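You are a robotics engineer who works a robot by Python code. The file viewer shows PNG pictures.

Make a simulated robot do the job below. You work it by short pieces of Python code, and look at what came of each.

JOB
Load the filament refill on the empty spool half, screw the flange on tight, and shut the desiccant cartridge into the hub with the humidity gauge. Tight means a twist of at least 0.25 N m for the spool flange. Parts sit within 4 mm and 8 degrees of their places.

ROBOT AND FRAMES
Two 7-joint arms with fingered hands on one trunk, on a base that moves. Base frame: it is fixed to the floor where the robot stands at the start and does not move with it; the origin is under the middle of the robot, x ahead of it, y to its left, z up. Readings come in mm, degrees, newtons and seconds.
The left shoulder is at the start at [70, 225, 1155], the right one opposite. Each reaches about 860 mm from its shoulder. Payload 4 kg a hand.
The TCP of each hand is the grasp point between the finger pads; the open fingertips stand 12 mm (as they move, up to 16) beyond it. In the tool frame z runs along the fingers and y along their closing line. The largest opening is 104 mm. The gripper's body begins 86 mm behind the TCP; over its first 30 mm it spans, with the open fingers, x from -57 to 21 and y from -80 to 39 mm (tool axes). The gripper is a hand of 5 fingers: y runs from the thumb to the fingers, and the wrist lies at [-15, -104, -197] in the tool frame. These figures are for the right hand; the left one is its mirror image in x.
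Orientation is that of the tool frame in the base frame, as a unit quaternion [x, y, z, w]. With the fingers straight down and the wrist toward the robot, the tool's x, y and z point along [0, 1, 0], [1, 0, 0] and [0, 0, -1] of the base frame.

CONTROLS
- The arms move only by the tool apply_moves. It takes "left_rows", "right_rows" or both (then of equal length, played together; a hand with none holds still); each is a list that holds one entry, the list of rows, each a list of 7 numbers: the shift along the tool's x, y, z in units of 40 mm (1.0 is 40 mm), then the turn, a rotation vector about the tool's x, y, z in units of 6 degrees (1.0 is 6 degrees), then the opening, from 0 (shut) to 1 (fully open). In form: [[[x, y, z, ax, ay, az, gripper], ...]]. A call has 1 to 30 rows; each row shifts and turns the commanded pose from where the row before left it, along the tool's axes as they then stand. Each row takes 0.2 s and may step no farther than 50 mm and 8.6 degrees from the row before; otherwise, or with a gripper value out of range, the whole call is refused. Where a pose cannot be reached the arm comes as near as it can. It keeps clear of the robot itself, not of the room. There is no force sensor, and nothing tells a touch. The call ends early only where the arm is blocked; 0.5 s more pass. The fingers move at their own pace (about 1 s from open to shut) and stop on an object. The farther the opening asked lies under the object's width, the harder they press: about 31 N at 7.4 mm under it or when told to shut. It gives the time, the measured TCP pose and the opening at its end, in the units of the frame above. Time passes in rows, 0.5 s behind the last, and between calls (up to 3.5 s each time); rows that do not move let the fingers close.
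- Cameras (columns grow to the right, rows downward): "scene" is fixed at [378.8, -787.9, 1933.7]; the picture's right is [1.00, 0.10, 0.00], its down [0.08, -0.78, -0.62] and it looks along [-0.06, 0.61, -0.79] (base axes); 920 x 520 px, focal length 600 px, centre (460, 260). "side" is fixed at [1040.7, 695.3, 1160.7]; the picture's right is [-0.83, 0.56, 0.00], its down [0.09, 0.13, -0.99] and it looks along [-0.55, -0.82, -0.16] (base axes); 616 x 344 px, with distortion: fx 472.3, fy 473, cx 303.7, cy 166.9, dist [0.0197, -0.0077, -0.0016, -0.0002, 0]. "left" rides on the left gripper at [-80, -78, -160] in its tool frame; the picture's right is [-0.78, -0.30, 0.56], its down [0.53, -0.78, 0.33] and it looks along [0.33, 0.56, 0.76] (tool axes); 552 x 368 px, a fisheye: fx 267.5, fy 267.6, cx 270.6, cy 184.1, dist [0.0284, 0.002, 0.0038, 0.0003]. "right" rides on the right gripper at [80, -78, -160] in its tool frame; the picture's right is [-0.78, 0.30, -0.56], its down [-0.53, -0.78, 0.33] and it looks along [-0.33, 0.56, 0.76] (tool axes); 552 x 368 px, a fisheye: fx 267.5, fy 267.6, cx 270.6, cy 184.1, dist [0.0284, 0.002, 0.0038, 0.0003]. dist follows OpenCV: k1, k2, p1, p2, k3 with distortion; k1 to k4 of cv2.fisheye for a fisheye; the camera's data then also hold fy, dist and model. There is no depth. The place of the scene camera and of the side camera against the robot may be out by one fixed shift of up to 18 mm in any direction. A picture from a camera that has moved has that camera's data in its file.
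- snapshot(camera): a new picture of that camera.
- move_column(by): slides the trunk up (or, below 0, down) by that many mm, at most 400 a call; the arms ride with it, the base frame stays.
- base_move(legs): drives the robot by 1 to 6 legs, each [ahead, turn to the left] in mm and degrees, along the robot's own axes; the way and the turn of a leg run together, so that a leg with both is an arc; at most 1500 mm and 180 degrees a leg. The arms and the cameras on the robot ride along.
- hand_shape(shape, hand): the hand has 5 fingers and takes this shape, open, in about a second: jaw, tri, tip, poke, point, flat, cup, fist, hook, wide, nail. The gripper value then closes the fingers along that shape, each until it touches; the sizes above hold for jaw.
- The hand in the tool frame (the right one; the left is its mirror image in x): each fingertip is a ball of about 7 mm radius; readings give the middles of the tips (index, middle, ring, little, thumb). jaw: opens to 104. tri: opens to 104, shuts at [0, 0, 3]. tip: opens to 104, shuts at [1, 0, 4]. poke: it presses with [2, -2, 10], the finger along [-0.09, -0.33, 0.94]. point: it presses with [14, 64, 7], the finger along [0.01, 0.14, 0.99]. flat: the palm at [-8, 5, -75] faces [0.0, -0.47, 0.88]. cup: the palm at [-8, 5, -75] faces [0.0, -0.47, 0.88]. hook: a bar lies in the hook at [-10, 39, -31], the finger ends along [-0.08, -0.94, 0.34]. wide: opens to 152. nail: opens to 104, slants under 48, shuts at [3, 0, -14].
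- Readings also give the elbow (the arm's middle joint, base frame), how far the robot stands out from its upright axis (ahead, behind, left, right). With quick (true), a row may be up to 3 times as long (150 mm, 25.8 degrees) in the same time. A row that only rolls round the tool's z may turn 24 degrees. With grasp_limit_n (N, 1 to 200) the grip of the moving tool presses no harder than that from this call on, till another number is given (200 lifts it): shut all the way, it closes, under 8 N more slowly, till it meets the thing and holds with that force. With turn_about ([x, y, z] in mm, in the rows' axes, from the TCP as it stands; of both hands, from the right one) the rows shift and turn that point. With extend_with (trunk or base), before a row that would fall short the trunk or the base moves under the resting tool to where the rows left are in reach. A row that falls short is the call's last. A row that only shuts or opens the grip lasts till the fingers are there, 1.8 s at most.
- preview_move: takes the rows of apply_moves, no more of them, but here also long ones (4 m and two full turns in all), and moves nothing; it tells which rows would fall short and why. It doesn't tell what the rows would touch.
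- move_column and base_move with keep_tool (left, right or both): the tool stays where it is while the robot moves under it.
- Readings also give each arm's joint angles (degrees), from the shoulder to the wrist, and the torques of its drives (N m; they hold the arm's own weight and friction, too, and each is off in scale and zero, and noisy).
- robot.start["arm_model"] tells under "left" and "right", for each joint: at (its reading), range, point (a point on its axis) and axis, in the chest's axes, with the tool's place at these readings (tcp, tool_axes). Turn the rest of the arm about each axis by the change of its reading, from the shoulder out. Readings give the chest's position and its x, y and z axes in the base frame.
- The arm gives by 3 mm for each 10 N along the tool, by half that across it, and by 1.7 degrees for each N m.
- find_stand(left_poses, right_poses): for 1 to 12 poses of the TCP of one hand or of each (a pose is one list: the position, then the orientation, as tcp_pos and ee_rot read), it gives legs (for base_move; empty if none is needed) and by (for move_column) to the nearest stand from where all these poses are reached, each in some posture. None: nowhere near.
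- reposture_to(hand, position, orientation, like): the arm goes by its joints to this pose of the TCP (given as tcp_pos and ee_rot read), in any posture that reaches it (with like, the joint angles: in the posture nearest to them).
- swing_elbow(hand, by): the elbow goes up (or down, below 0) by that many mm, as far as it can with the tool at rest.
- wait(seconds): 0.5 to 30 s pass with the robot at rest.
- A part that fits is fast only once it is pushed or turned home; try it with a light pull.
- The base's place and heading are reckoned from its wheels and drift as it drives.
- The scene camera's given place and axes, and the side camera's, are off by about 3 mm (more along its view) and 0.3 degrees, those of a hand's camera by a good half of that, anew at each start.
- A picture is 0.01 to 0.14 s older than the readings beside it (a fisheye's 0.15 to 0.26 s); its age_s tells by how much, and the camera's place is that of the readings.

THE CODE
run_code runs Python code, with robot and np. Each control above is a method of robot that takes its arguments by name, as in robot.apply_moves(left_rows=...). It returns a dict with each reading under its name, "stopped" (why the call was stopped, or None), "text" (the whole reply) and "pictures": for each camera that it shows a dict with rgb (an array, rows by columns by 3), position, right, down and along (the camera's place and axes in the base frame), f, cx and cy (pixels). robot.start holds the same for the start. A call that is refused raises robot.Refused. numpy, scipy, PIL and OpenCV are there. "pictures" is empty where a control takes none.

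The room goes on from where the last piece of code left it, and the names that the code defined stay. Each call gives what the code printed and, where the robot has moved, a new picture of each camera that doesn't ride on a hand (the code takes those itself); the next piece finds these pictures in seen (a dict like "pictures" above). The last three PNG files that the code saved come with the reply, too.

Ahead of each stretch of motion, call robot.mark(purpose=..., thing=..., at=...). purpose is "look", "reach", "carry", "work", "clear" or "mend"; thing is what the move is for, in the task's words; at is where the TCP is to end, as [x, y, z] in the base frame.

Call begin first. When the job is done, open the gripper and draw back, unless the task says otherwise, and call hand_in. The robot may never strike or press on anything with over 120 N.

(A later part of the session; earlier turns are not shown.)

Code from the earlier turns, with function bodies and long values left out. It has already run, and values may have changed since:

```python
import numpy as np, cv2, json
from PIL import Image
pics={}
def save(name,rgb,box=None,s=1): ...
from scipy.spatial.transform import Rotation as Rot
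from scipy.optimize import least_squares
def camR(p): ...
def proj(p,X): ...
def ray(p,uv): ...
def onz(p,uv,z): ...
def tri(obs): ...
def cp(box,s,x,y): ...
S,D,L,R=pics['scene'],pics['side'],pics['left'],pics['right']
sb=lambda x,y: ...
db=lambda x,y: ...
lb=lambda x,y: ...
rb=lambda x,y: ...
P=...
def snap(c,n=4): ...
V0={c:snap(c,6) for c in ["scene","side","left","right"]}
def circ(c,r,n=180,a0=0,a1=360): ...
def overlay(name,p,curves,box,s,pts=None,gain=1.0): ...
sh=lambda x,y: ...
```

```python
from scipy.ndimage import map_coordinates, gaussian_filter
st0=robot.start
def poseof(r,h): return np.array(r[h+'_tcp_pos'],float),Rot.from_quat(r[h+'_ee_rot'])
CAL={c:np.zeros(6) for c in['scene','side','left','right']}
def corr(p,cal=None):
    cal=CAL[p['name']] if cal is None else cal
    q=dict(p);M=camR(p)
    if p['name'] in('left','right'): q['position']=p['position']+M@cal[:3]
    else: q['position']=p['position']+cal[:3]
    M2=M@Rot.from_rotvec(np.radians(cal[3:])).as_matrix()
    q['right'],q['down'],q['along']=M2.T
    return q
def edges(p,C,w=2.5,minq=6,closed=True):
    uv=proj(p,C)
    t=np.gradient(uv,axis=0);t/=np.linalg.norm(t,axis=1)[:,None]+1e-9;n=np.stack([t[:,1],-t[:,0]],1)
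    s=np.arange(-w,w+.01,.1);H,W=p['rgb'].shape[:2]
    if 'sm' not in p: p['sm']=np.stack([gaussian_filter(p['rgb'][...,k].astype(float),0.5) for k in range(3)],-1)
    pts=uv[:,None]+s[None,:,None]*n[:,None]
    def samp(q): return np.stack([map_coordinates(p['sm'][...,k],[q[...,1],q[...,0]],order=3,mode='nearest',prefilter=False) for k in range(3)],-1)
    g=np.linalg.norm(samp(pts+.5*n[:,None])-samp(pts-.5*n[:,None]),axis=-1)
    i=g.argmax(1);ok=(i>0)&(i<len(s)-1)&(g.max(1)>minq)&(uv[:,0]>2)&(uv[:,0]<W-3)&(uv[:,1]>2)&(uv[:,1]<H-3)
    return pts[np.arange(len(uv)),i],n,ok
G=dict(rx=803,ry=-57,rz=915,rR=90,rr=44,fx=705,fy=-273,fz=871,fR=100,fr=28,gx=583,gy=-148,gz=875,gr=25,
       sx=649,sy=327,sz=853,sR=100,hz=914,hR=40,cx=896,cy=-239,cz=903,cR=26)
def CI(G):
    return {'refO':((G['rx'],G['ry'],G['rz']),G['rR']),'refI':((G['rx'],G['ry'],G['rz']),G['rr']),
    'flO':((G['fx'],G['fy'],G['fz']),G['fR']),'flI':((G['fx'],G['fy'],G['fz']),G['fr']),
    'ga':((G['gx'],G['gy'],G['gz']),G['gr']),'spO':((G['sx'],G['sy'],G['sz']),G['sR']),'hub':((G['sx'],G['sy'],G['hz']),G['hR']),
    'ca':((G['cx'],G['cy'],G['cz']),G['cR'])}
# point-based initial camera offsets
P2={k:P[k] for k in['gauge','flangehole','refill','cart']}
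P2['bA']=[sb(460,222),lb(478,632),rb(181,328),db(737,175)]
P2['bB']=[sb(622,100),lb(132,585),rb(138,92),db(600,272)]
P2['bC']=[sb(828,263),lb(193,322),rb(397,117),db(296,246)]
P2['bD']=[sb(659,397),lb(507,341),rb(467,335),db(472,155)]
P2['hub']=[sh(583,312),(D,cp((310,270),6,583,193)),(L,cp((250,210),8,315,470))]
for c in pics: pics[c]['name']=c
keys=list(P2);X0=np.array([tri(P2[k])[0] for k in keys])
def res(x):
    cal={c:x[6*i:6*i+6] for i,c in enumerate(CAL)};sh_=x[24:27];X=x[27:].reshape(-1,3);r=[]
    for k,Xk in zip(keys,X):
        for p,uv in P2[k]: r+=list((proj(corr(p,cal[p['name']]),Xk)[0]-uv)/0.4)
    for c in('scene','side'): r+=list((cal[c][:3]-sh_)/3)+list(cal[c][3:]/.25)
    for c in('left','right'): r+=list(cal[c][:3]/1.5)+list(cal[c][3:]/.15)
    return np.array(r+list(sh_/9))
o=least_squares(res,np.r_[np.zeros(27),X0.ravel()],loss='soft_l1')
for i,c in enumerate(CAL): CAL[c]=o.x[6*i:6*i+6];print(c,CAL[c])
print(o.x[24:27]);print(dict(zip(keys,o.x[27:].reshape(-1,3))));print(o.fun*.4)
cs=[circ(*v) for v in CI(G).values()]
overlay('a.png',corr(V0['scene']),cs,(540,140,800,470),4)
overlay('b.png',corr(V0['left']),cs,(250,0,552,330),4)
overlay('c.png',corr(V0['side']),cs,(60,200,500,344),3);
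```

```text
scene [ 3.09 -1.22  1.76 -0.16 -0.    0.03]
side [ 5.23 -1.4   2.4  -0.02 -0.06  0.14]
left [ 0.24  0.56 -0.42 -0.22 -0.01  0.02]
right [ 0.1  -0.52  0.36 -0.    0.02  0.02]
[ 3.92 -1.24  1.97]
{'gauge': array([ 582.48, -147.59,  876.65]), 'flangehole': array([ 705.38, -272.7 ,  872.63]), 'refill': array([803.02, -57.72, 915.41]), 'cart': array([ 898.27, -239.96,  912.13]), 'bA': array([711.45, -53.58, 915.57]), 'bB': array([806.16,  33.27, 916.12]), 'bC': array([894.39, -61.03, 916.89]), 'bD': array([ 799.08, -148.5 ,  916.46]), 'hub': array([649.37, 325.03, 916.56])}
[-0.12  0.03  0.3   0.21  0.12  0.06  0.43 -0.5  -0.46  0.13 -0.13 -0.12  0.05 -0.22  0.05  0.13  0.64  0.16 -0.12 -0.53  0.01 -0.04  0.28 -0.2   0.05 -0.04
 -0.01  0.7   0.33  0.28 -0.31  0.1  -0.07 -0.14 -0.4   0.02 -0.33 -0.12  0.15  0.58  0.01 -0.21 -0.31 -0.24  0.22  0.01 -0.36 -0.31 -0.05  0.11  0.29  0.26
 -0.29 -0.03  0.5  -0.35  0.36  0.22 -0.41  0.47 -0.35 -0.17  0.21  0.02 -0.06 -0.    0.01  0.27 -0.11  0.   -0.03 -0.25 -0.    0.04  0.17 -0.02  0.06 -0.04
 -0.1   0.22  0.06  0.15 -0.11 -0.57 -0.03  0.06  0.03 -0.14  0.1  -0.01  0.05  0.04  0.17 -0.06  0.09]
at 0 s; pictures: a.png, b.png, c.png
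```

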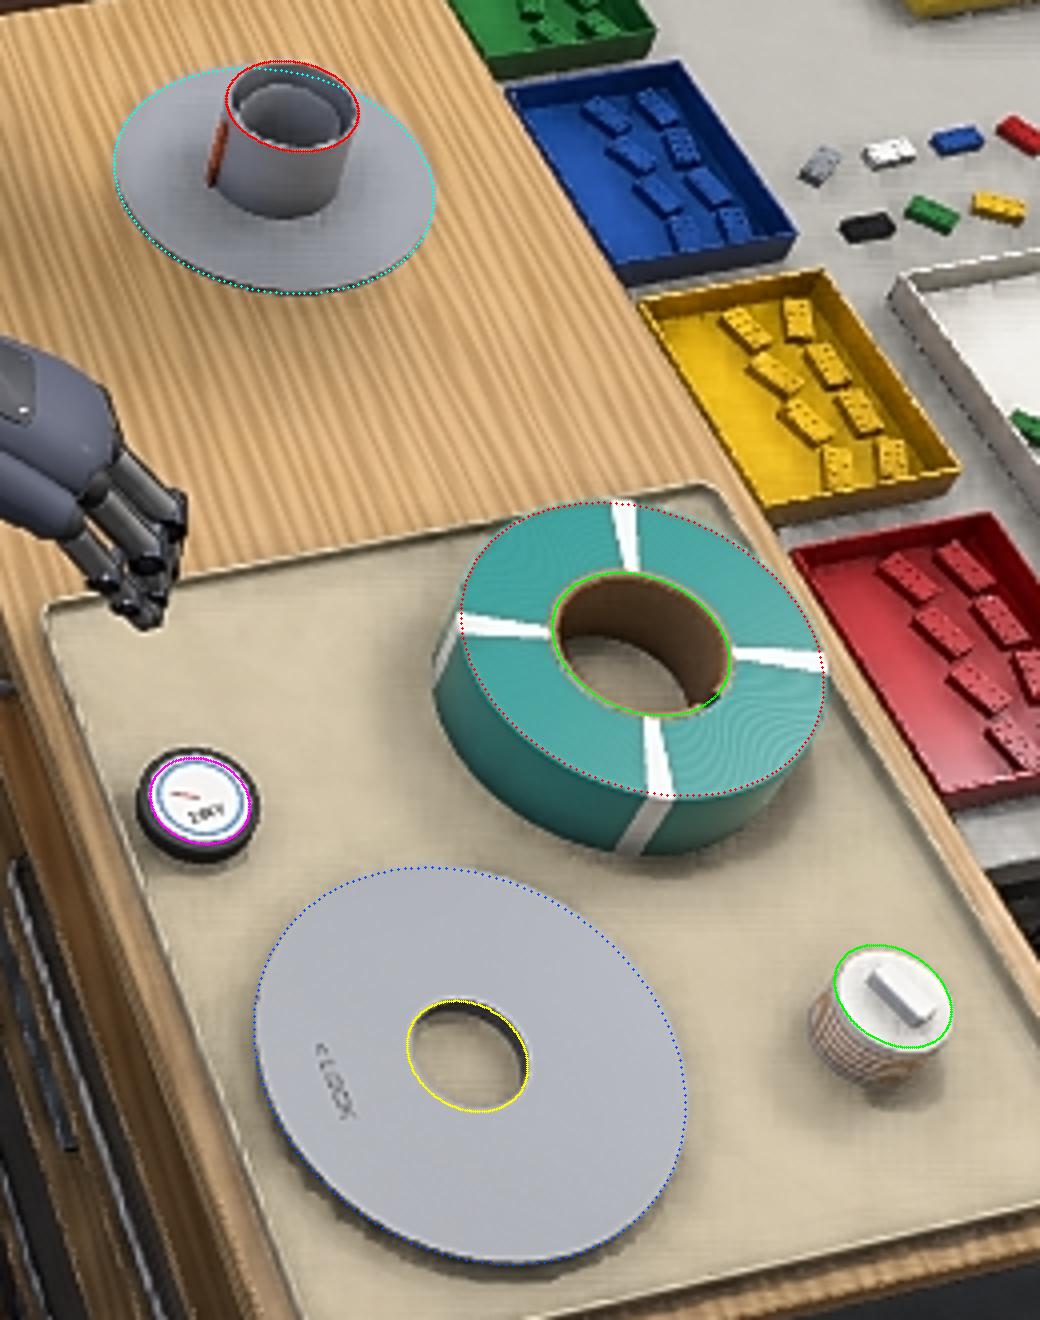

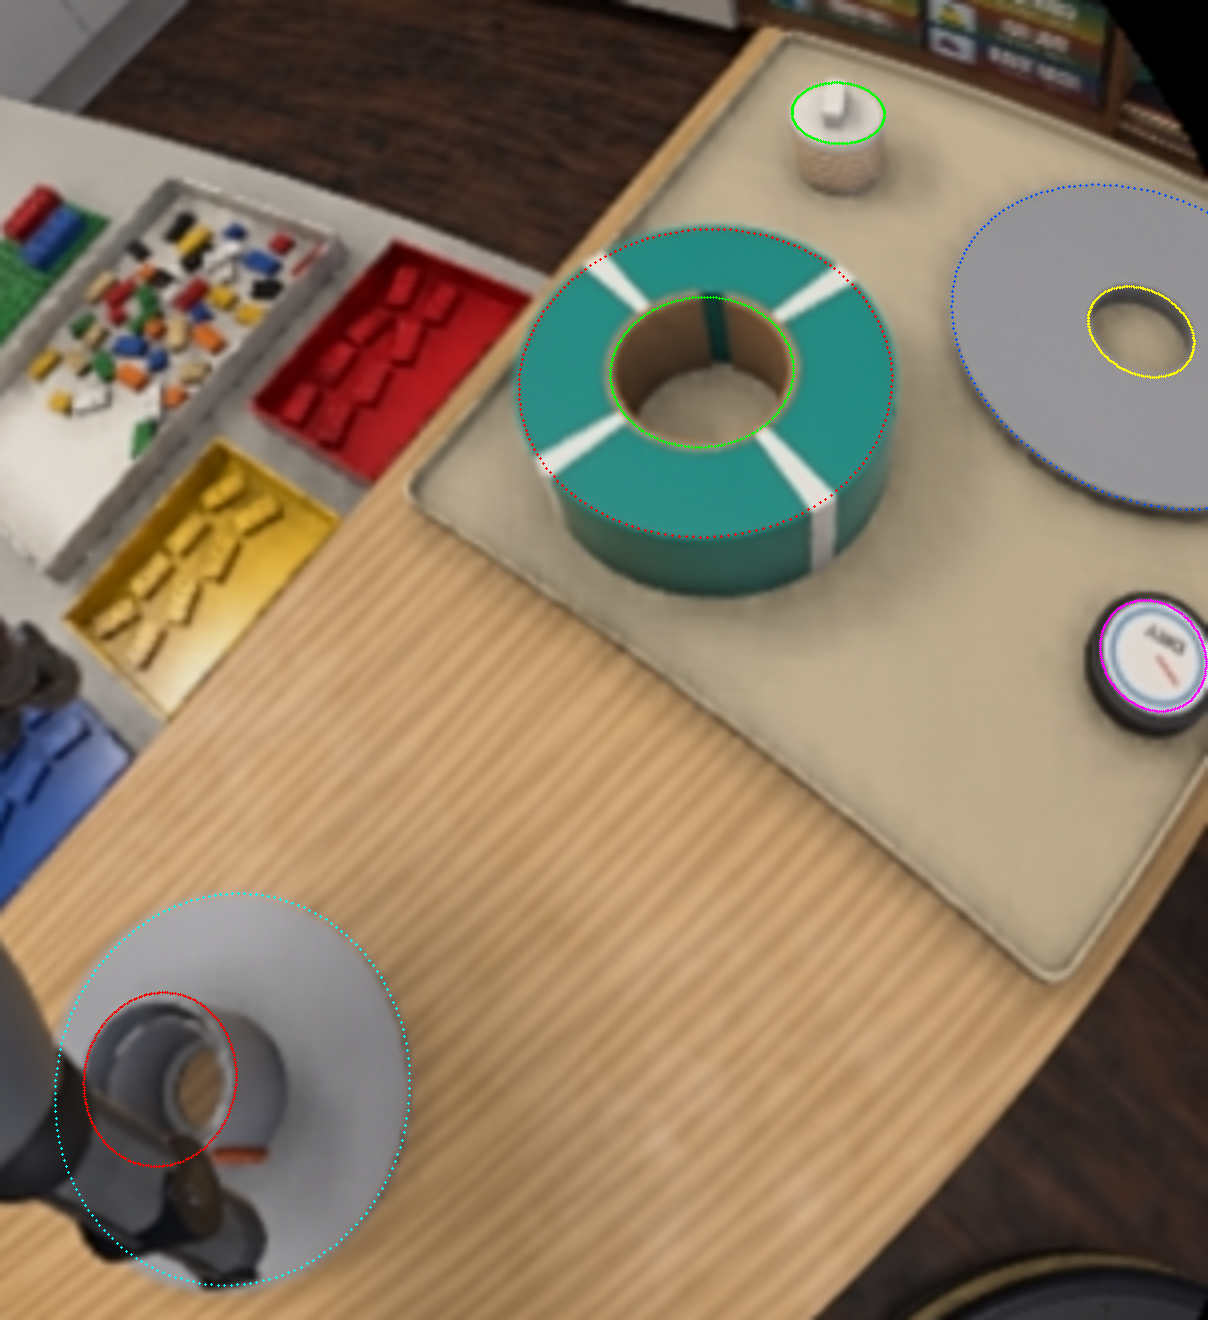

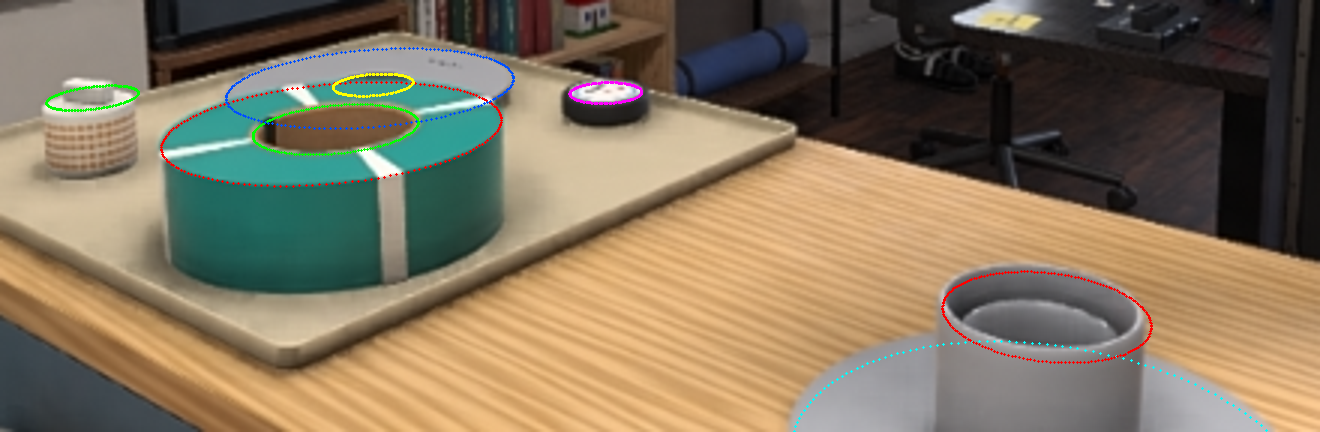

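```python
G.update(rx=803,ry=-57.7,rz=916,rR=91,rr=45.5,rc=42,rb=856,fz=872.5,gz=876.6,gx=582.5,gy=-147.6,sx=649.4,sy=325,hz=916.5,hR=39.5,hr=37,iz=903,ir=31,cx=898,cy=-239.5,cz=902,cb=856,gR=30,gb=862)
def CI(G):
    return {'refO':((G['rx'],G['ry'],G['rz']),G['rR']),'refI':((G['rx'],G['ry'],G['rz']),G['rr']),'refC':((G['rx'],G['ry'],G['rz']),G['rc']),
    'refB':((G['rx'],G['ry'],G['rb']),G['rR']),'refCB':((G['rx'],G['ry'],G['rb']),G['rc']),
    'flO':((G['fx'],G['fy'],G['fz']),G['fR']),'flI':((G['fx'],G['fy'],G['fz']),G['fr']),
    'ga':((G['gx'],G['gy'],G['gz']),G['gr']),'gaO':((G['gx'],G['gy'],G['gz']-.5),G['gR']),'gaB':((G['gx'],G['gy'],G['gb']),G['gR']),
    'spO':((G['sx'],G['sy'],G['sz']),G['sR']),'hub':((G['sx'],G['sy'],G['hz']),G['hR']),'hubI':((G['sx'],G['sy'],G['hz']),G['hr']),'hubB':((G['sx'],G['sy'],G['sz']),G['hR']),
    'inn':((G['sx'],G['sy'],G['iz']),G['ir']),
    'ca':((G['cx'],G['cy'],G['cz']),G['cR']),'caB':((G['cx'],G['cy'],G['cb']),G['cR'])}
def facing(p,c): return np.degrees(np.arctan2(p['position'][1]-c[1],p['position'][0]-c[0]))
def arc(p,cr,mode,n=60):
    c,r=cr;a=facing(p,c)
    if mode=='all': return (0,360)
    if mode=='near': return (a-70,a+70)
    if mode=='far': return (a+180-70,a+180+70)
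    if mode=='farn': return (a+180-35,a+180+35)
    if mode=='farw': return (a+180-100,a+180+100)
    return mode
def fit(feats,G,CI,free,calfree=True,iters=3,w=(2.5,1.5,1.2),verbose=True,prior=None):
    G=dict(G);cal0={c:CAL[c].copy() for c in CAL};cal=dict(cal0)
    for it in range(iters):
        obs=[]
        for p,name,mode in feats:
            cr=CI(G)[name];a0,a1=arc(p,cr,mode)
            q=corr(p,cal[p['name']]);C=circ(*cr,200,a0,a1);ln=np.linalg.norm(np.diff(proj(q,C),axis=0),axis=1).sum()
            n=int(np.clip(ln/2,8,90));C=circ(*cr,n,a0,a1)
            e,nn,ok=edges(q,C,w[min(it,len(w)-1)])
            if 'sm' in q: p['sm']=q['sm']
            obs.append((p,name,(n,a0,a1),e,nn,ok))
        def unpack(x):
            g=dict(G);g.update(zip(free,x[:len(free)]))
            cl={c:x[len(free)+6*i:len(free)+6*i+6] for i,c in enumerate(CAL)} if calfree else cal
            return g,cl
        def res(x,parts=False):
            g,cl=unpack(x);ci=CI(g);r=[]
            for p,name,aa,e,nn,ok in obs:
                d=((proj(corr(p,cl[p['name']]),circ(*ci[name],*aa))-e)*nn).sum(1)[ok]
                r.append(d/0.3*(1 if parts else np.sqrt(12/max(len(d),12))))
            if parts: return r
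            if calfree:
                sh_=(cl['scene'][:3]+cl['side'][:3])/2
                for c in('scene','side'): r+=[(cl[c][:3]-sh_)/2.5,cl[c][3:]/.25]
                for c in('left','right'): r+=[cl[c][:3]/1.5,cl[c][3:]/.15]
                r.append(sh_/9)
            if prior: r.append(np.array([(g[k]-v[0])/v[1] for k,v in prior.items()]))
            return np.concatenate(r)
        x0=np.r_[[G[k] for k in free],np.concatenate([cal[c] for c in CAL]) if calfree else []]
        o=least_squares(res,x0,loss='soft_l1',f_scale=0.7)
        G,cal=unpack(o.x)
    if verbose:
        for ob,r in zip(obs,res(o.x,True)): print(ob[0]['name'],ob[1],len(r),'/',ob[2][0],'med %.2f mad %.2f'%(np.median(r)*.3,np.median(abs(r))*.3) if len(r) else '')
    try: sd=np.sqrt(np.diag(np.linalg.inv(o.jac.T@o.jac)))
    except: sd=np.zeros(len(o.x))
    print(', '.join('%s=%.1f(%.1f)'%(k,G[k],s) for k,s in zip(free,sd)))
    return G,cal,obs
s_,d_,l_,r_=[V0[c] for c in['scene','side','left','right']]
F0=[]
for p in(s_,l_,r_): F0+=[(p,'refO','all'),(p,'refI','all'),(p,'refB','near'),(p,'refCB','farn'),(p,'flI','all'),(p,'ga','all'),(p,'gaO','far'),(p,'gaB','near'),(p,'ca','far'),(p,'caB','near')]
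F0+=[(s_,'flO','farw'),(l_,'flO',(-20,60)),(r_,'flO',(0,100)),(s_,'spO',(90,200)),(s_,'spO',(-20,40)),(l_,'spO',(-80,40)),(r_,'spO',(-60,0)),(d_,'spO',(-95,-60)),(d_,'spO',(170,200))]
F0+=[(s_,'hubB','near'),(l_,'hubB',(-160,-60)),(r_,'hubB',(-160,-60)),(s_,'hubI','far'),(l_,'hubI',(-20,60)),(r_,'hubI',(0,90)),(d_,'hubI','far'),(d_,'hub','farw'),(s_,'inn','farn'),(d_,'inn','farn'),(r_,'inn','farn')]
F0+=[(d_,'refO','all'),(d_,'refB','near'),(d_,'ca','farw'),(d_,'caB','near'),(d_,'gaB','near'),(d_,'flO','far'),(s_,'refC','all'),(l_,'refC','all')]
G1,cal,obs=fit(F0,G,CI,list(G))
print(cal)
```

```text
scene refO 86 / 90 med -0.09 mad 0.22
scene refI 50 / 59 med 0.19 mad 0.20
scene refB 48 / 52 med 0.13 mad 0.15
scene refCB 12 / 12 med 0.06 mad 0.10
scene flI 43 / 43 med 0.09 mad 0.10
scene ga 37 / 37 med -0.09 mad 0.10
scene gaO 15 / 15 med -0.17 mad 0.17
scene gaB 15 / 15 med -0.20 mad 0.50
scene ca 16 / 16 med 0.01 mad 0.02
scene caB 13 / 16 med -0.09 mad 0.20
left refO 87 / 90 med -0.09 mad 0.19
left refI 43 / 62 med -0.02 mad 0.14
left refB 47 / 53 med -0.02 mad 0.16
left refCB 9 / 11 med -0.02 mad 0.13
left flI 37 / 37 med 0.00 mad 0.10
left ga 32 / 43 med 0.04 mad 0.17
left gaO 10 / 17 med -0.09 mad 0.09
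left gaB 15 / 17 med 0.11 mad 0.31
left ca 12 / 12 med -0.00 mad 0.16
left caB 10 / 11 med -0.02 mad 0.17
right refO 84 / 90 med -0.02 mad 0.22
right refI 44 / 51 med -0.29 mad 0.34
right refB 46 / 46 med -0.12 mad 0.18
right refCB 10 / 10 med 0.02 mad 0.02
right flI 35 / 35 med -0.11 mad 0.18
right ga 42 / 42 med 0.08 mad 0.09
right gaO 16 / 16 med 0.00 mad 0.07
right gaB 12 / 16 med 0.27 mad 0.27
right ca 7 / 10 med 0.14 mad 0.14
right caB 10 / 10 med 0.01 mad 0.10
scene flO 87 / 87 med -0.02 mad 0.11
left flO 25 / 25 med -0.02 mad 0.08
right flO 33 / 33 med -0.01 mad 0.10
scene spO 29 / 30 med 0.02 mad 0.12
scene spO 15 / 16 med 0.01 mad 0.19
left spO 47 / 47 med 0.01 mad 0.21
right spO 15 / 15 med 0.08 mad 0.09
side spO 16 / 16 med 0.01 mad 0.10
side spO 15 / 18 med -0.11 mad 0.21
scene hubB 16 / 17 med -0.01 mad 0.11
left hubB 16 / 17 med 0.11 mad 0.11
right hubB 15 / 15 med 0.20 mad 0.20
scene hubI 17 / 17 med -0.07 mad 0.12
left hubI 13 / 13 med 0.00 mad 0.21
right hubI 11 / 13 med -0.00 mad 0.10
side hubI 32 / 32 med 0.17 mad 0.18
side hub 36 / 41 med -0.20 mad 0.20
scene inn 8 / 8 med -0.13 mad 0.21
side inn 15 / 15 med 0.01 mad 0.01
right inn 9 / 9 med 0.11 mad 0.11
side refO 81 / 90 med -0.19 mad 0.22
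side refB 58 / 58 med 0.08 mad 0.11
side ca 13 / 16 med -0.16 mad 0.20
side caB 13 / 14 med 0.00 mad 0.02
side gaB 12 / 12 med -0.06 mad 0.10
side flO 32 / 44 med 0.11 mad 0.31
scene refC 50 / 60 med 0.05 mad 0.15
left refC 44 / 63 med -0.15 mad 0.27
rx=797.6(2.5), ry=-59.2(2.4), rz=915.1(2.2), rR=91.5(0.2), rr=41.7(0.2), fx=699.4(2.5), fy=-274.5(2.4), fz=873.2(2.2), fR=100.2(0.3), fr=27.2(0.1), gx=575.8(2.5), gy=-149.1(2.3), gz=878.3(2.2), gr=25.7(0.1), sx=642.0(2.6), sy=323.7(2.4), sz=856.5(2.3), sR=100.7(0.3), hz=914.9(2.2), hR=39.8(0.2), cx=893.4(2.6), cy=-242.2(2.6), cz=899.1(2.2), cR=25.7(0.2), rc=42.1(0.2), rb=857.9(2.3), hr=38.9(0.3), iz=903.0(2.3), ir=32.7(1.1), cb=857.1(2.3), gR=26.2(0.2), gb=854.9(2.2)
{'scene': array([ 4.53,  0.87, 14.14, -0.46, -0.41,  0.4 ]), 'side': array([ 4.07,  0.17, 11.18, -0.6 ,  0.21,  0.22]), 'left': array([ 1.75,  2.24,  0.36, -0.34,  0.46,  0.04]), 'right': array([ 0.88, -1.71, -0.34, -0.59, -0.16, -0.18])}
at 0 s; pictures: none, as the robot has not moved
```

```python
F1=[]
for p in(s_,l_,r_): F1+=[(p,'refO','all'),(p,'refB','near'),(p,'flI','all'),(p,'ga','all'),(p,'ca','far'),(p,'caB','near')]
F1+=[(s_,'flO','farw'),(l_,'flO',(-20,60)),(r_,'flO',(0,100)),(s_,'spO',(90,180)),(s_,'spO',(-10,40)),(l_,'spO',(-80,40)),(r_,'spO',(-50,0)),(d_,'spO',(-95,-60)),(d_,'spO',(170,200))]
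F1+=[(s_,'hubB','near'),(l_,'hubB',(-160,-60)),(r_,'hubB',(-160,-60)),(d_,'hub','farw')]
F1+=[(d_,'refO','all'),(d_,'refB','near'),(d_,'ca','farw'),(d_,'caB','near')]
free1=['rx','ry','rz','rR','rb','fx','fy','fz','fR','fr','gx','gy','gz','gr','sx','sy','sz','sR','hz','hR','cx','cy','cz','cR','cb']
G1,cal,obs=fit(F1,G,CI,free1,calfree=False,w=(1.5,1.2,1.0))
G.update(G1)
Sc,Dc,Lc,Rc=[corr(p) for p in(s_,d_,l_,r_)]
print('bench corners',onz(Sc,[(497,150),(643,128),cp((540,240),4,297,1018),cp((540,240),4,1190,806)],850))
print('tray corners',onz(Sc,[cp((540,240),4,*u) for u in[(45,207),(712,84),(1128,778),(328,966)]],862))
print(tri([(Sc,cp((540,240),4,712,84)),(Lc,cp((250,0),4,409,487)),(Rc,cp((140,30),5,100,37)),(Dc,cp((40,190),4,468,505))]))
print(tri([(Sc,cp((540,240),4,1190,806)),(Lc,cp((360,0),5,412,35)),(Rc,cp((140,30),5,790,340))]))
def ang(X,c): 
    v=np.atleast_2d(X)[:,:2]-np.array(c[:2]);return np.degrees(np.arctan2(v[:,1],v[:,0])),np.linalg.norm(v,axis=1)
print('notch',ang(onz(Lc,[cp((360,0),5,327,368),cp((360,0),5,353,368)],916),(G['rx'],G['ry'])),ang(onz(Sc,[cp((540,240),4,712,301)],916),(G['rx'],G['ry'])),ang(onz(Rc,[cp((140,30),5,387,217)],916),(G['rx'],G['ry'])))
print('key',tri([(Sc,cp((555,135),10,376,513)),(Lc,cp((250,210),8,535,629)),(Rc,cp((0,0),10,90,530))]),tri([(Sc,cp((555,135),10,413,358)),(Rc,cp((0,0),10,46,332))]))
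cs=[circ(*v) for v in CI(G).values()]
overlay('a.png',Dc,[circ((G['gx'],G['gy'],z),r) for z,r in[(876,30),(863,30),(855,27)]]+[circ((G['cx'],G['cy'],z),25.7) for z in(G['cz'],G['cb'])],(235,215,290,255),20)
save('b.png',d_['rgb'],(235,215,290,255),20)
save('c.png',d_['rgb'],(60,215,120,268),18)
```

```text
scene refO 84 / 90 med -0.12 mad 0.21
scene refB 46 / 52 med -0.01 mad 0.11
scene flI 43 / 43 med 0.01 mad 0.10
scene ga 37 / 37 med -0.21 mad 0.39
scene ca 16 / 16 med -0.11 mad 0.11
scene caB 13 / 16 med 0.01 mad 0.19
left refO 86 / 90 med -0.00 mad 0.18
left refB 49 / 53 med 0.29 mad 0.29
left flI 37 / 37 med 0.00 mad 0.21
left ga 34 / 43 med -0.09 mad 0.10
left ca 9 / 11 med 0.07 mad 0.09
left caB 10 / 11 med 0.22 mad 0.22
right refO 73 / 90 med -0.02 mad 0.20
right refB 46 / 46 med -0.10 mad 0.11
right flI 35 / 35 med -0.09 mad 0.11
right ga 42 / 42 med 0.11 mad 0.11
right ca 7 / 10 med 0.71 mad 0.71
right caB 10 / 10 med -0.29 mad 0.29
scene flO 87 / 87 med -0.01 mad 0.10
left flO 25 / 25 med 0.00 mad 0.10
right flO 33 / 33 med 0.10 mad 0.20
scene spO 22 / 24 med -0.32 mad 0.34
scene spO 12 / 13 med 0.18 mad 0.25
left spO 44 / 46 med -0.02 mad 0.21
right spO 12 / 12 med -0.05 mad 0.07
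side spO 0 / 16 
side spO 14 / 18 med 0.17 mad 0.18
scene hubB 16 / 18 med 0.24 mad 0.24
left hubB 10 / 17 med -0.17 mad 0.25
right hubB 14 / 15 med 0.16 mad 0.32
side hub 31 / 43 med 0.02 mad 0.38
side refO 84 / 90 med -0.15 mad 0.19
side refB 59 / 59 med -0.10 mad 0.11
side ca 14 / 16 med -0.12 mad 0.21
side caB 13 / 14 med 0.01 mad 0.02
rx=802.8(0.1), ry=-57.6(0.1), rz=915.8(0.1), rR=91.6(0.1), rb=859.1(0.2), fx=705.4(0.2), fy=-272.9(0.2), fz=873.0(0.2), fR=100.1(0.2), fr=27.2(0.1), gx=581.4(0.2), gy=-147.8(0.2), gz=876.9(0.4), gr=25.8(0.1), sx=648.7(0.2), sy=327.2(0.3), sz=857.8(0.3), sR=99.5(0.2), hz=915.5(0.2), hR=41.6(0.3), cx=898.6(0.2), cy=-240.2(0.2), cz=900.5(0.3), cR=25.6(0.2), cb=858.8(0.2)
bench corners [[ 362.12  429.04  850.  ]
 [ 758.06  557.55  850.  ]
 [ 619.33 -442.68  850.  ]
 [1037.21 -306.01  850.  ]]
tray corners [[ 505.71  -26.44  862.  ]
 [ 880.87   95.09  862.  ]
 [1005.26 -300.42  862.  ]
 [ 631.61 -422.71  862.  ]]
(array([877.33,  89.64, 867.  ]), [array([-0.5,  0.4]), array([0.1, 0.6]), array([-0.1, -0.5]), array([-1.2, -0.5])])
(array([1031.78, -310.08,  857.04]), [array([-0.5,  0.4]), array([-0.2, -1. ]), array([-0.7,  0.1])])
notch (array([-39.48, -52.66]), array([44.82, 45.49])) (array([-47.04]), array([44.43])) (array([-45.82]), array([43.17]))
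key (array([607.49, 314.63, 855.15]), [array([-0.5, -0.4]), array([-0.3, -0.5]), array([0.4, 0.4])]) (array([609.63, 319.88, 904.8 ]), [array([ 0.1, -0.7]), array([0.4, 0.7])])
at 0 s; pictures: a.png, b.png, c.png
```

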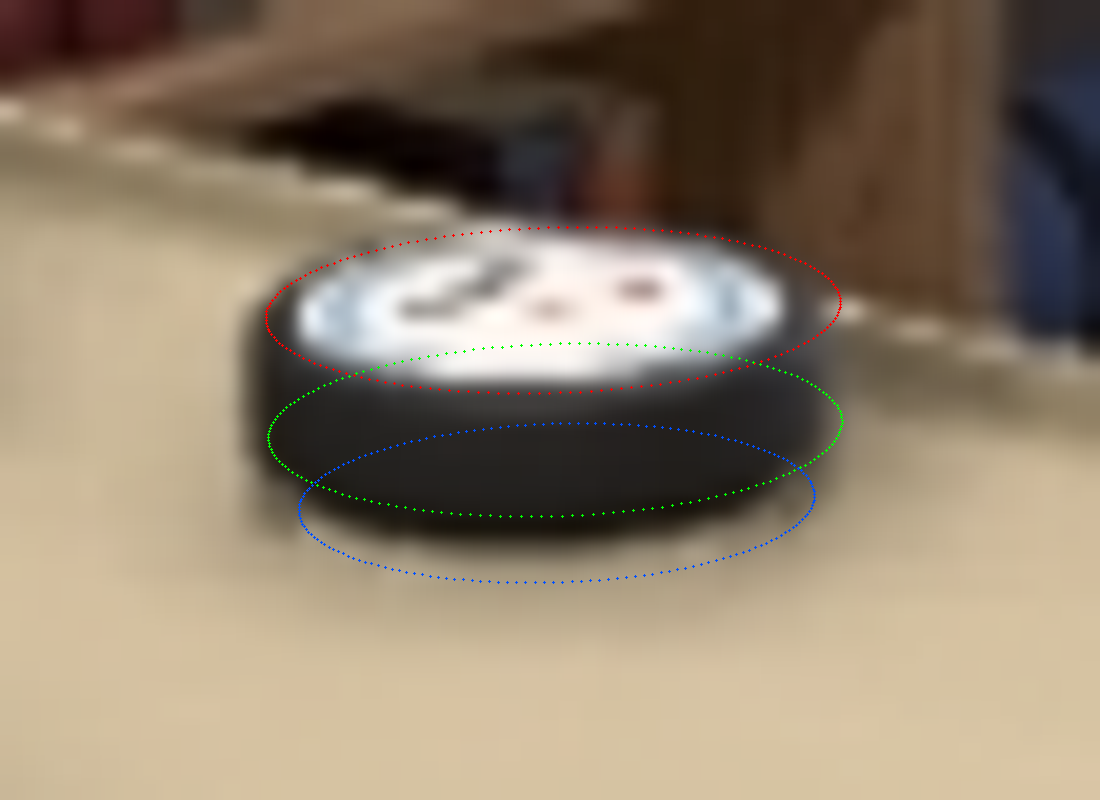

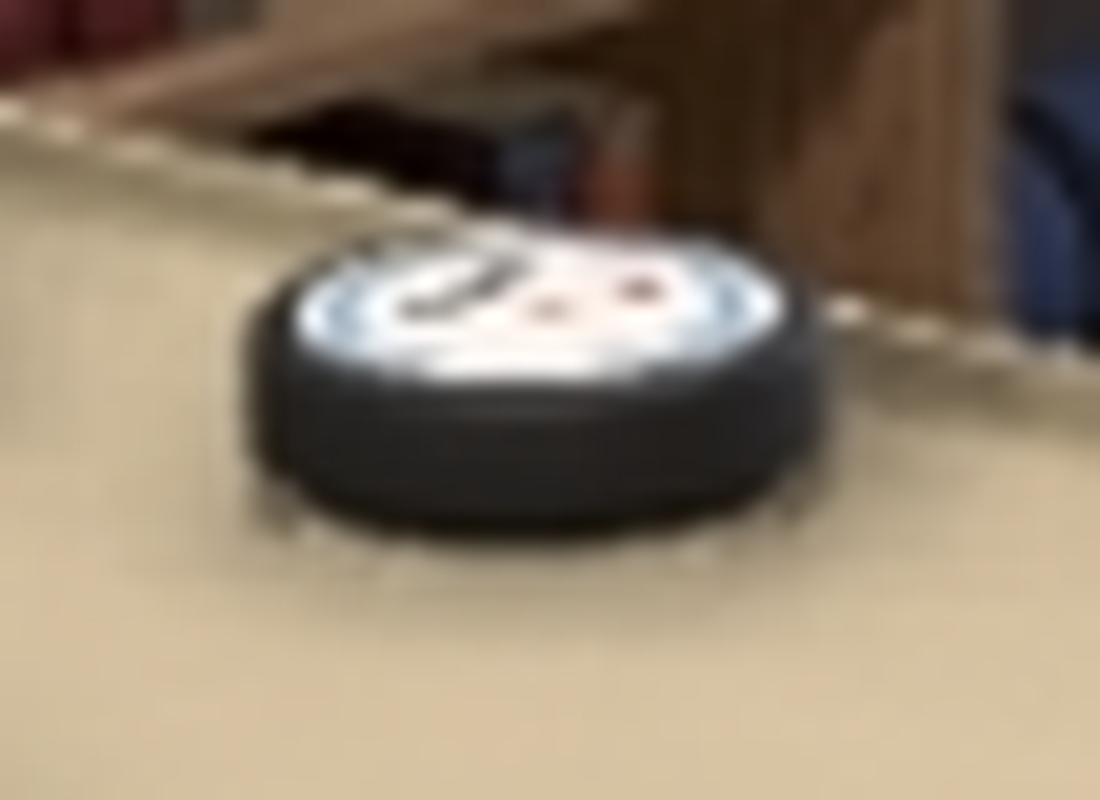

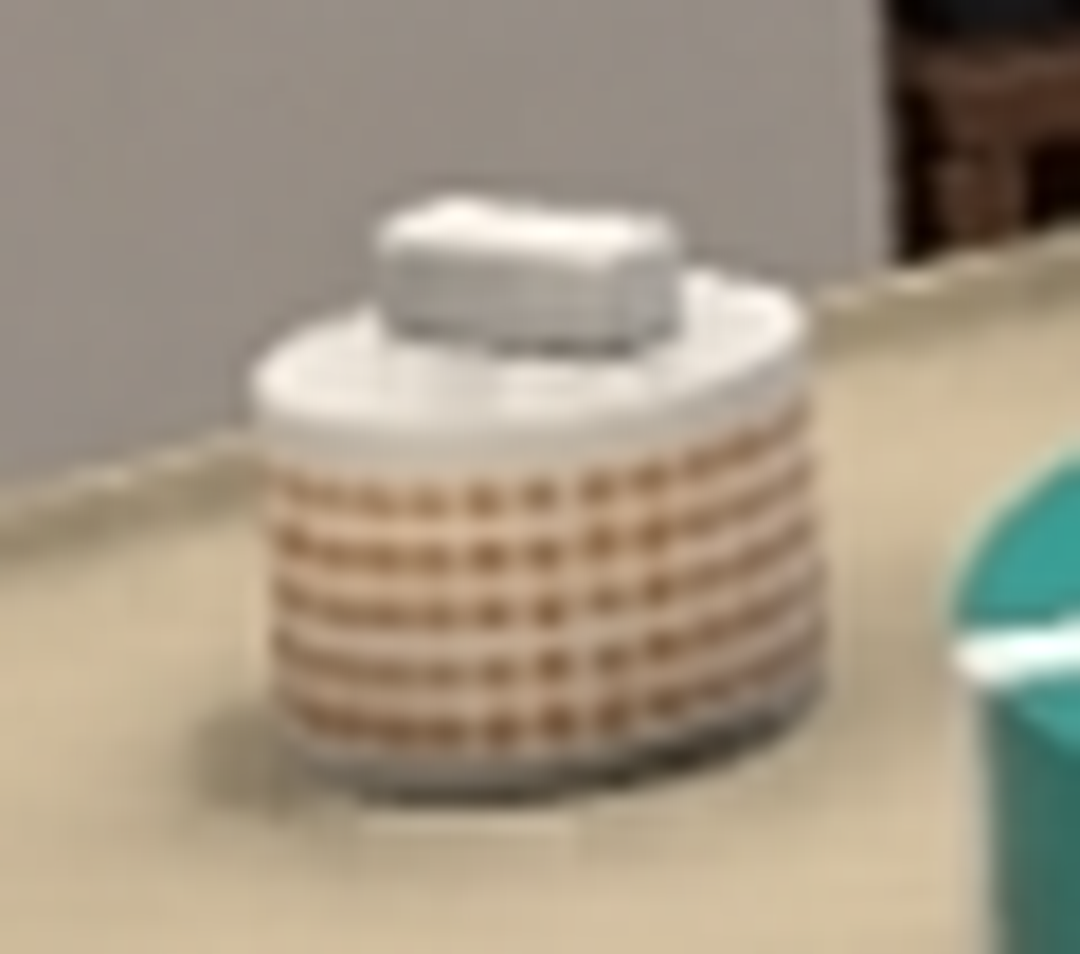

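```python
AM=robot.start['arm_model']
def rotm(a,t):
    K=np.array([[0,-a[2],a[1]],[a[2],0,-a[0]],[-a[1],a[0],0]]);return np.eye(3)+np.sin(t)*K+(1-np.cos(t))*K@K
def fk(h,q,full=False):
    m=AM[h];Rm=np.eye(3);t=np.zeros(3);pts=[];axs=[]
    for i in range(7):
        a=np.array(m['axis'][i]);a=a/np.linalg.norm(a);p=np.array(m['point'][i])
        pts.append(Rm@p+t);axs.append(Rm@a)
        Ri=rotm(a,np.radians(q[i]-m['at'][i]));t=t+Rm@(p-Ri@p);Rm=Rm@Ri
    P_=Rm@np.array(m['tcp'])+t;T=Rm@np.array(m['tool_axes']).T
    return (P_,T,np.array(pts),np.array(axs)) if full else (P_,T)
def Rdown(psi,pitch=0,roll=0):
    # tool y at azimuth psi, tool z down; pitch about tool x, roll about tool y
    c,s=np.cos(np.radians(psi)),np.sin(np.radians(psi))
    M=np.array([[-s,c,0],[c,s,0],[0,0,-1]],float)
    return M@Rot.from_euler('xy',[pitch,roll],degrees=True).as_matrix()
def ik(h,P_,T,q0,it=60):
    q=np.array(q0,float);rg=np.array(AM[h]['range']);mid=rg.mean(1);half=(rg[:,1]-rg[:,0])/2
    for k in range(it):
        p,Tm,pts,axs=fk(h,q,True)
        e=np.r_[(P_-p)/300,Rot.from_matrix(T@Tm.T).as_rotvec()]
        J=np.vstack([np.cross(axs,p-pts).T/300,axs.T])
        Jp=J.T@np.linalg.inv(J@J.T+1e-3*np.eye(6))
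        u=(q-mid)/half
        dq=Jp@e+(np.eye(7)-Jp@J)@(-0.3*u**5)*(k<it-10)
        dq*=min(1,0.3/np.abs(dq).max())
        q=np.clip(q+np.degrees(dq),rg[:,0]+1,rg[:,1]-1)
    p,Tm=fk(h,q)
    return q,np.linalg.norm(p-P_),np.degrees(np.linalg.norm(Rot.from_matrix(T@Tm.T).as_rotvec()))
for h in('left','right'):
    p,T,pts,axs=fk(h,AM[h]['at'],True);print(h,np.linalg.norm(pts[3]-pts[1]),np.linalg.norm(pts[5]-pts[3]),(pts[5]-p)@T,axs[6]@T)
def tochest(stand,X,T):
    x,y,hd,z=stand;Rz=Rot.from_euler('z',hd,degrees=True).as_matrix()
    return Rz.T@(np.array(X)-np.array([x,y,z])),Rz.T@T
def yawscan(h,stand,c,rad,z,psis):
    out={}
    i0=np.argmin(np.abs(np.array(psis)-(50 if h=='right' else -10)))
    for seq in(psis[i0:],psis[i0::-1]):
        q=AM[h]['at']
        for ps in seq:
            X=[c[0]+rad*np.cos(np.radians(ps)),c[1]+rad*np.sin(np.radians(ps)),z]
            q,e,a=ik(h,*tochest(stand,X,Rdown(ps)),q,35);out[ps]=(q.copy(),e,a)
    return out
stand=(135,25,22,1155)
for nm,h,c,rad,z in[('refill','right',(803,-57),66,905),('spool','right',(649,326),66,925),('spool','left',(649,326),66,925)]:
    o_=yawscan(h,stand,c,rad,z,list(range(-150,211,20)))
    print(nm,h)
    for ps in sorted(o_): print(ps,np.round(o_[ps][0]),round(o_[ps][1]),round(o_[ps][2]))
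```

```text
left 330.55506349169724 310.67124102497803 [  14.98 -104.36 -197.22] [ 0.  -0.6 -0.8]
right 330.51172445164485 310.61492237173667 [ -15.   -104.38 -197.21] [0.  0.6 0.8]
refill right
-150 [ 113.   25. -146.   66.  140.  -95.  171.] 52 19
-130 [ 106.   34. -131.   68.  113. -103.  171.] 4 5
-110 [ 100.   39. -118.   73.   93. -108.  162.] 0 0
-90 [  97.   42. -111.   77.   78. -106.  145.] 0 0
-70 [  92.   46. -102.   81.   64. -102.  127.] 0 0
-50 [ 85.  49. -91.  85.  52. -96. 108.] 0 0
-30 [ 77.  51. -79.  87.  45. -88.  88.] 0 0
-10 [ 70.  52. -70.  87.  44. -78.  68.] 0 0
10 [ 66.  52. -64.  87.  49. -69.  46.] 0 0
30 [ 64.  51. -60.  85.  60. -63.  22.] 0 0
50 [ 63.  50. -56.  81.  73. -62.  -4.] 0 0
70 [ 63.  48. -55.  77.  87. -66. -29.] 0 0
90 [ 64.  46. -55.  72.  96. -75. -50.] 0 0
110 [ 68.  44. -60.  68. 105. -84. -70.] 0 0
130 [ 73.  43. -68.  64. 112. -93. -88.] 0 0
150 [  79.   42.  -79.   62.  117. -100. -106.] 0 0
170 [  85.   40.  -90.   61.  118. -107. -124.] 0 0
190 [  89.   39.  -99.   62.  116. -112. -143.] 0 0
210 [  93.   38. -106.   64.  109. -114. -162.] 0 0
spool right
-150 [  88.  -22.  -82.    3.   92. -114.  171.] 79 30
-130 [  87.  -22.  -95.    3.   94. -114.  171.] 93 12
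-110 [  89.  -22. -107.   17.  101. -114.  171.] 40 8
-90 [  93.  -21. -111.   29.   98. -114.  158.] 9 2
-70 [  93.  -17. -107.   39.   85. -112.  144.] 0 0
-50 [  93.  -13. -104.   47.   74. -105.  129.] 0 0
-30 [ 91.  -9. -99.  54.  62. -99. 114.] 0 0
-10 [ 88.  -5. -93.  59.  52. -91.  97.] 0 0
10 [ 84.  -2. -87.  62.  47. -82.  79.] 0 0
30 [ 81.  -1. -82.  63.  47. -73.  59.] 0 0
50 [ 79.  -0. -77.  63.  53. -65.  36.] 0 0
70 [ 79.  -0. -76.  60.  66. -60.  11.] 0 0
90 [ 78.  -2. -73.  55.  80. -61. -16.] 0 0
110 [ 78.  -5. -70.  49.  91. -68. -41.] 0 0
130 [ 79.  -9. -69.  41.  99. -78. -64.] 0 0
150 [ 81. -13. -71.  31. 104. -90. -85.] 0 0
170 [  84.  -20.  -73.   18.  105. -103. -106.] 0 0
190 [  86.  -22.  -76.    6.  101. -113. -130.] 48 5
210 [  87.  -22.  -87.   11.  103. -114. -147.] 40 8
spool left
-150 [  88.   13.  -93.   58.  120. -108. -123.] 0 0
-130 [  84.   15.  -84.   59.  118. -102. -104.] 0 0
-110 [ 79.  17. -76.  62. 113. -93. -86.] 0 0
-90 [ 76.  19. -69.  66. 105. -85. -68.] 0 0
-70 [ 73.  21. -66.  70.  96. -76. -49.] 0 0
-50 [ 72.  23. -65.  75.  85. -68. -27.] 0 0
-30 [ 71.  24. -65.  79.  71. -66.  -3.] 0 0
-10 [ 68.  24. -62.  83.  55. -70.  19.] 0 0
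10 [ 73.  25. -70.  85.  48. -73.  45.] 0 0
30 [ 79.  25. -79.  85.  45. -80.  68.] 0 0
50 [ 85.  24. -89.  85.  49. -88.  90.] 0 0
70 [  93.   21. -100.   82.   59.  -94.  110.] 0 0
90 [  98.   17. -108.   79.   72.  -99.  128.] 0 0
110 [ 101.   13. -115.   74.   86. -103.  145.] 0 0
130 [ 104.   10. -120.   70.  101. -105.  160.] 0 0
150 [ 108.    5. -131.   65.  122. -102.  171.] 2 3
170 [ 114.   -4. -146.   62.  151.  -95.  171.] 42 14
190 [ 116.   -5. -146.   62.  163.  -93.  171.] 76 31
210 [ 113.   -4. -146.   58.  163.  -93.  171.] 47 47
at 0 s; pictures: none, as the robot has not moved
```

```python
def grid(r,h,x=0):
    p,Rq=poseof(r,h);cs=[]
    for y in range(-80,81,20): cs.append(Rq.apply(np.c_[np.full(40,x),np.full(40,y),np.linspace(-120,20,40)])+p)
    for z in range(-120,21,20): cs.append(Rq.apply(np.c_[np.full(40,x),np.linspace(-80,80,40),np.full(40,z)])+p)
    return [np.vstack(cs),np.vstack([cs[4],cs[9+6]])]
overlay('a.png',Dc,grid(st0,'left'),(300,0,440,110),8,gain=1.5,pts=proj(Dc,poseof(st0,'left')[1].apply(st0['left_fingertips'])+poseof(st0,'left')[0]))
overlay('b.png',Sc,grid(st0,'left'),(560,20,690,135),8,gain=1.5,pts=proj(Sc,poseof(st0,'left')[1].apply(st0['left_fingertips'])+poseof(st0,'left')[0]))
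overlay('c.png',Rc,grid(st0,'right'),(200,100,480,368),4,gain=1.5,pts=proj(Rc,poseof(st0,'right')[1].apply(st0['right_fingertips'])+poseof(st0,'right')[0]));
```

```text
at 0 s; pictures: a.png, b.png, c.png
```

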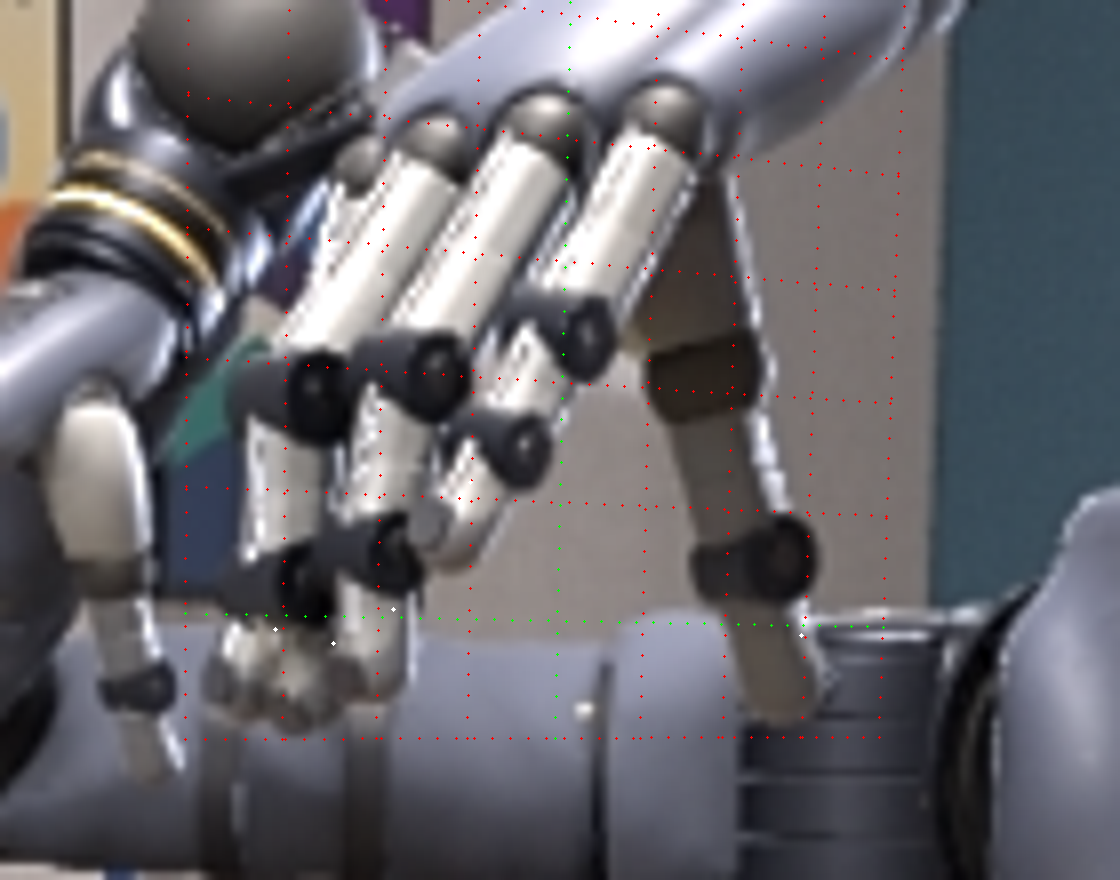

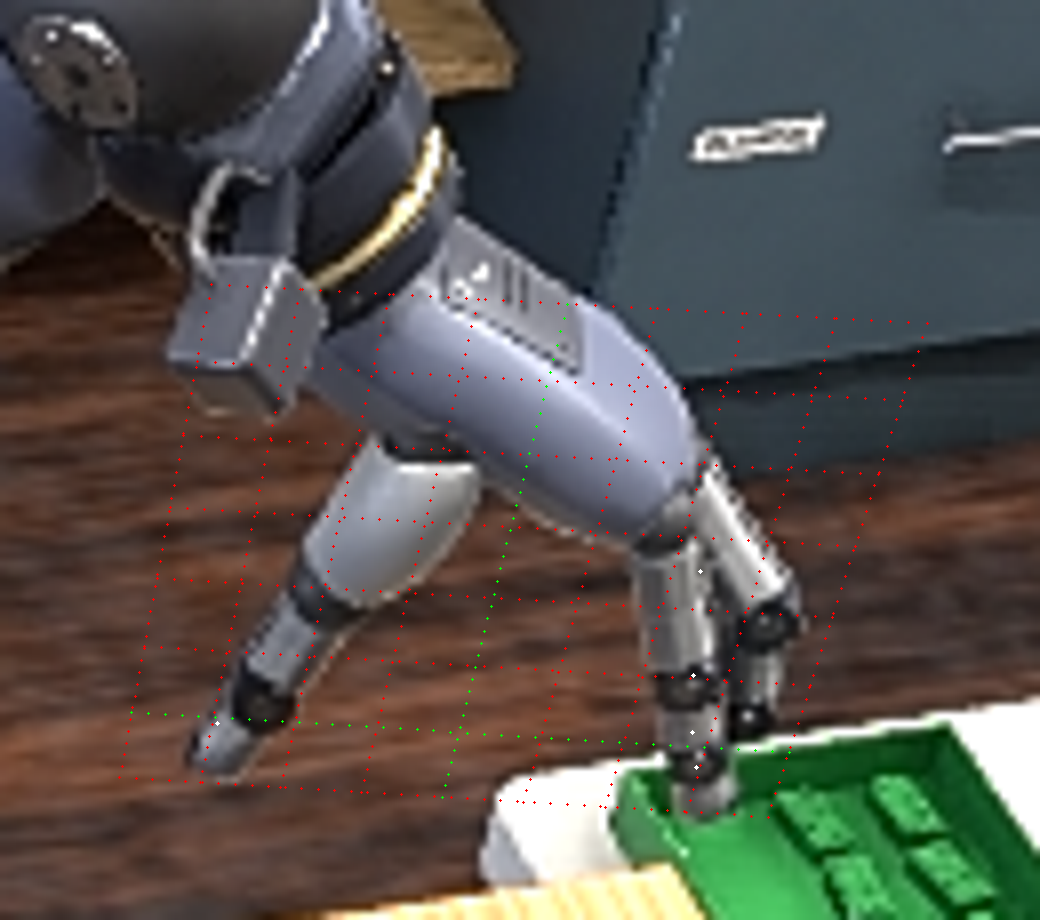

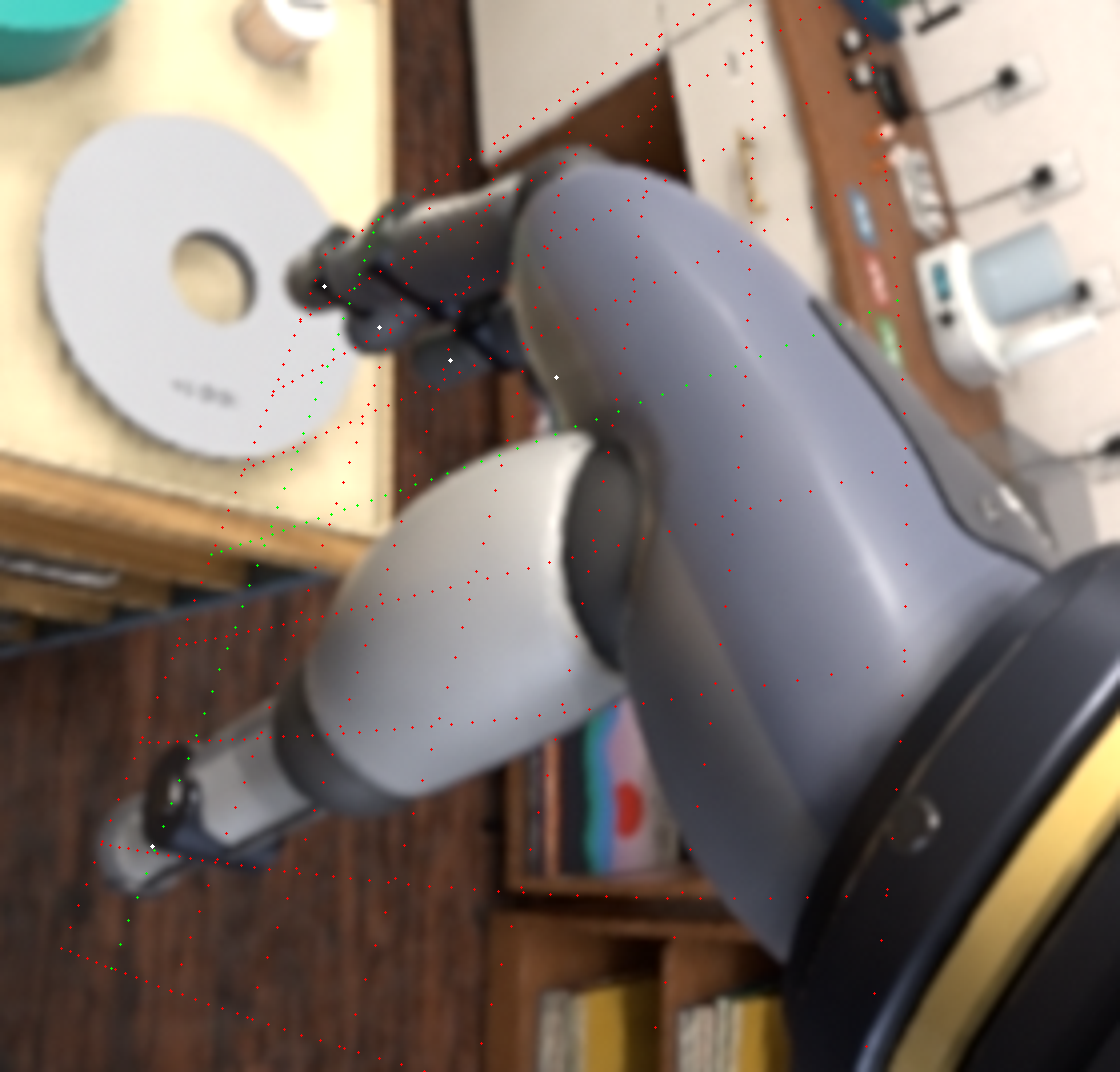

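```python
def ballring(p,X,r=7,n=60):
    d=X-p['position'];d/=np.linalg.norm(d);a=np.cross(d,[0,0,1.]);a/=np.linalg.norm(a);b=np.cross(d,a);t=np.linspace(0,2*np.pi,n)
    return X+r*(np.cos(t)[:,None]*a+np.sin(t)[:,None]*b)
def tipsW(r,h,t=None):
    p,Rq=poseof(r,h);return Rq.apply(r[h+'_fingertips'] if t is None else t)+p
TR=np.array([[5.7,57.5,2.5],[-11.5,59,4.6],[-28,59.3,-.2],[-43.4,57.3,-19],[0,-59,2.1]]);TL=TR*[-1,1,1]
ims=[]
for p,h,T_,boxes in[(r_,'right',TR,[(215,290,265,340),(262,145,312,195)]),(l_,'left',TL,[(275,285,325,335),(232,145,282,195)])]:
    ims.append(np.hstack([overlay(None,p,[ballring(p,X) for X in tipsW(st0,h,T_)],b,12,gain=1.6) for b in boxes]))
Image.fromarray(np.vstack(ims)).save('a.png')
overlay('b.png',d_,[ballring(d_,X) for X in np.vstack([tipsW(st0,'left',TL),tipsW(st0,'right',TR)])],(255,50,415,110),8,gain=1.5)
ims=[overlay(None,s_,[ballring(s_,X) for X in np.vstack([tipsW(st0,'left',TL),tipsW(st0,'right',TR)])],b,10,gain=1.5) for b in[(570,85,680,130),(485,255,595,305)]]
Image.fromarray(np.vstack(ims)).save('c.png')
```

```text
at 0 s; pictures: a.png, b.png, c.png
```

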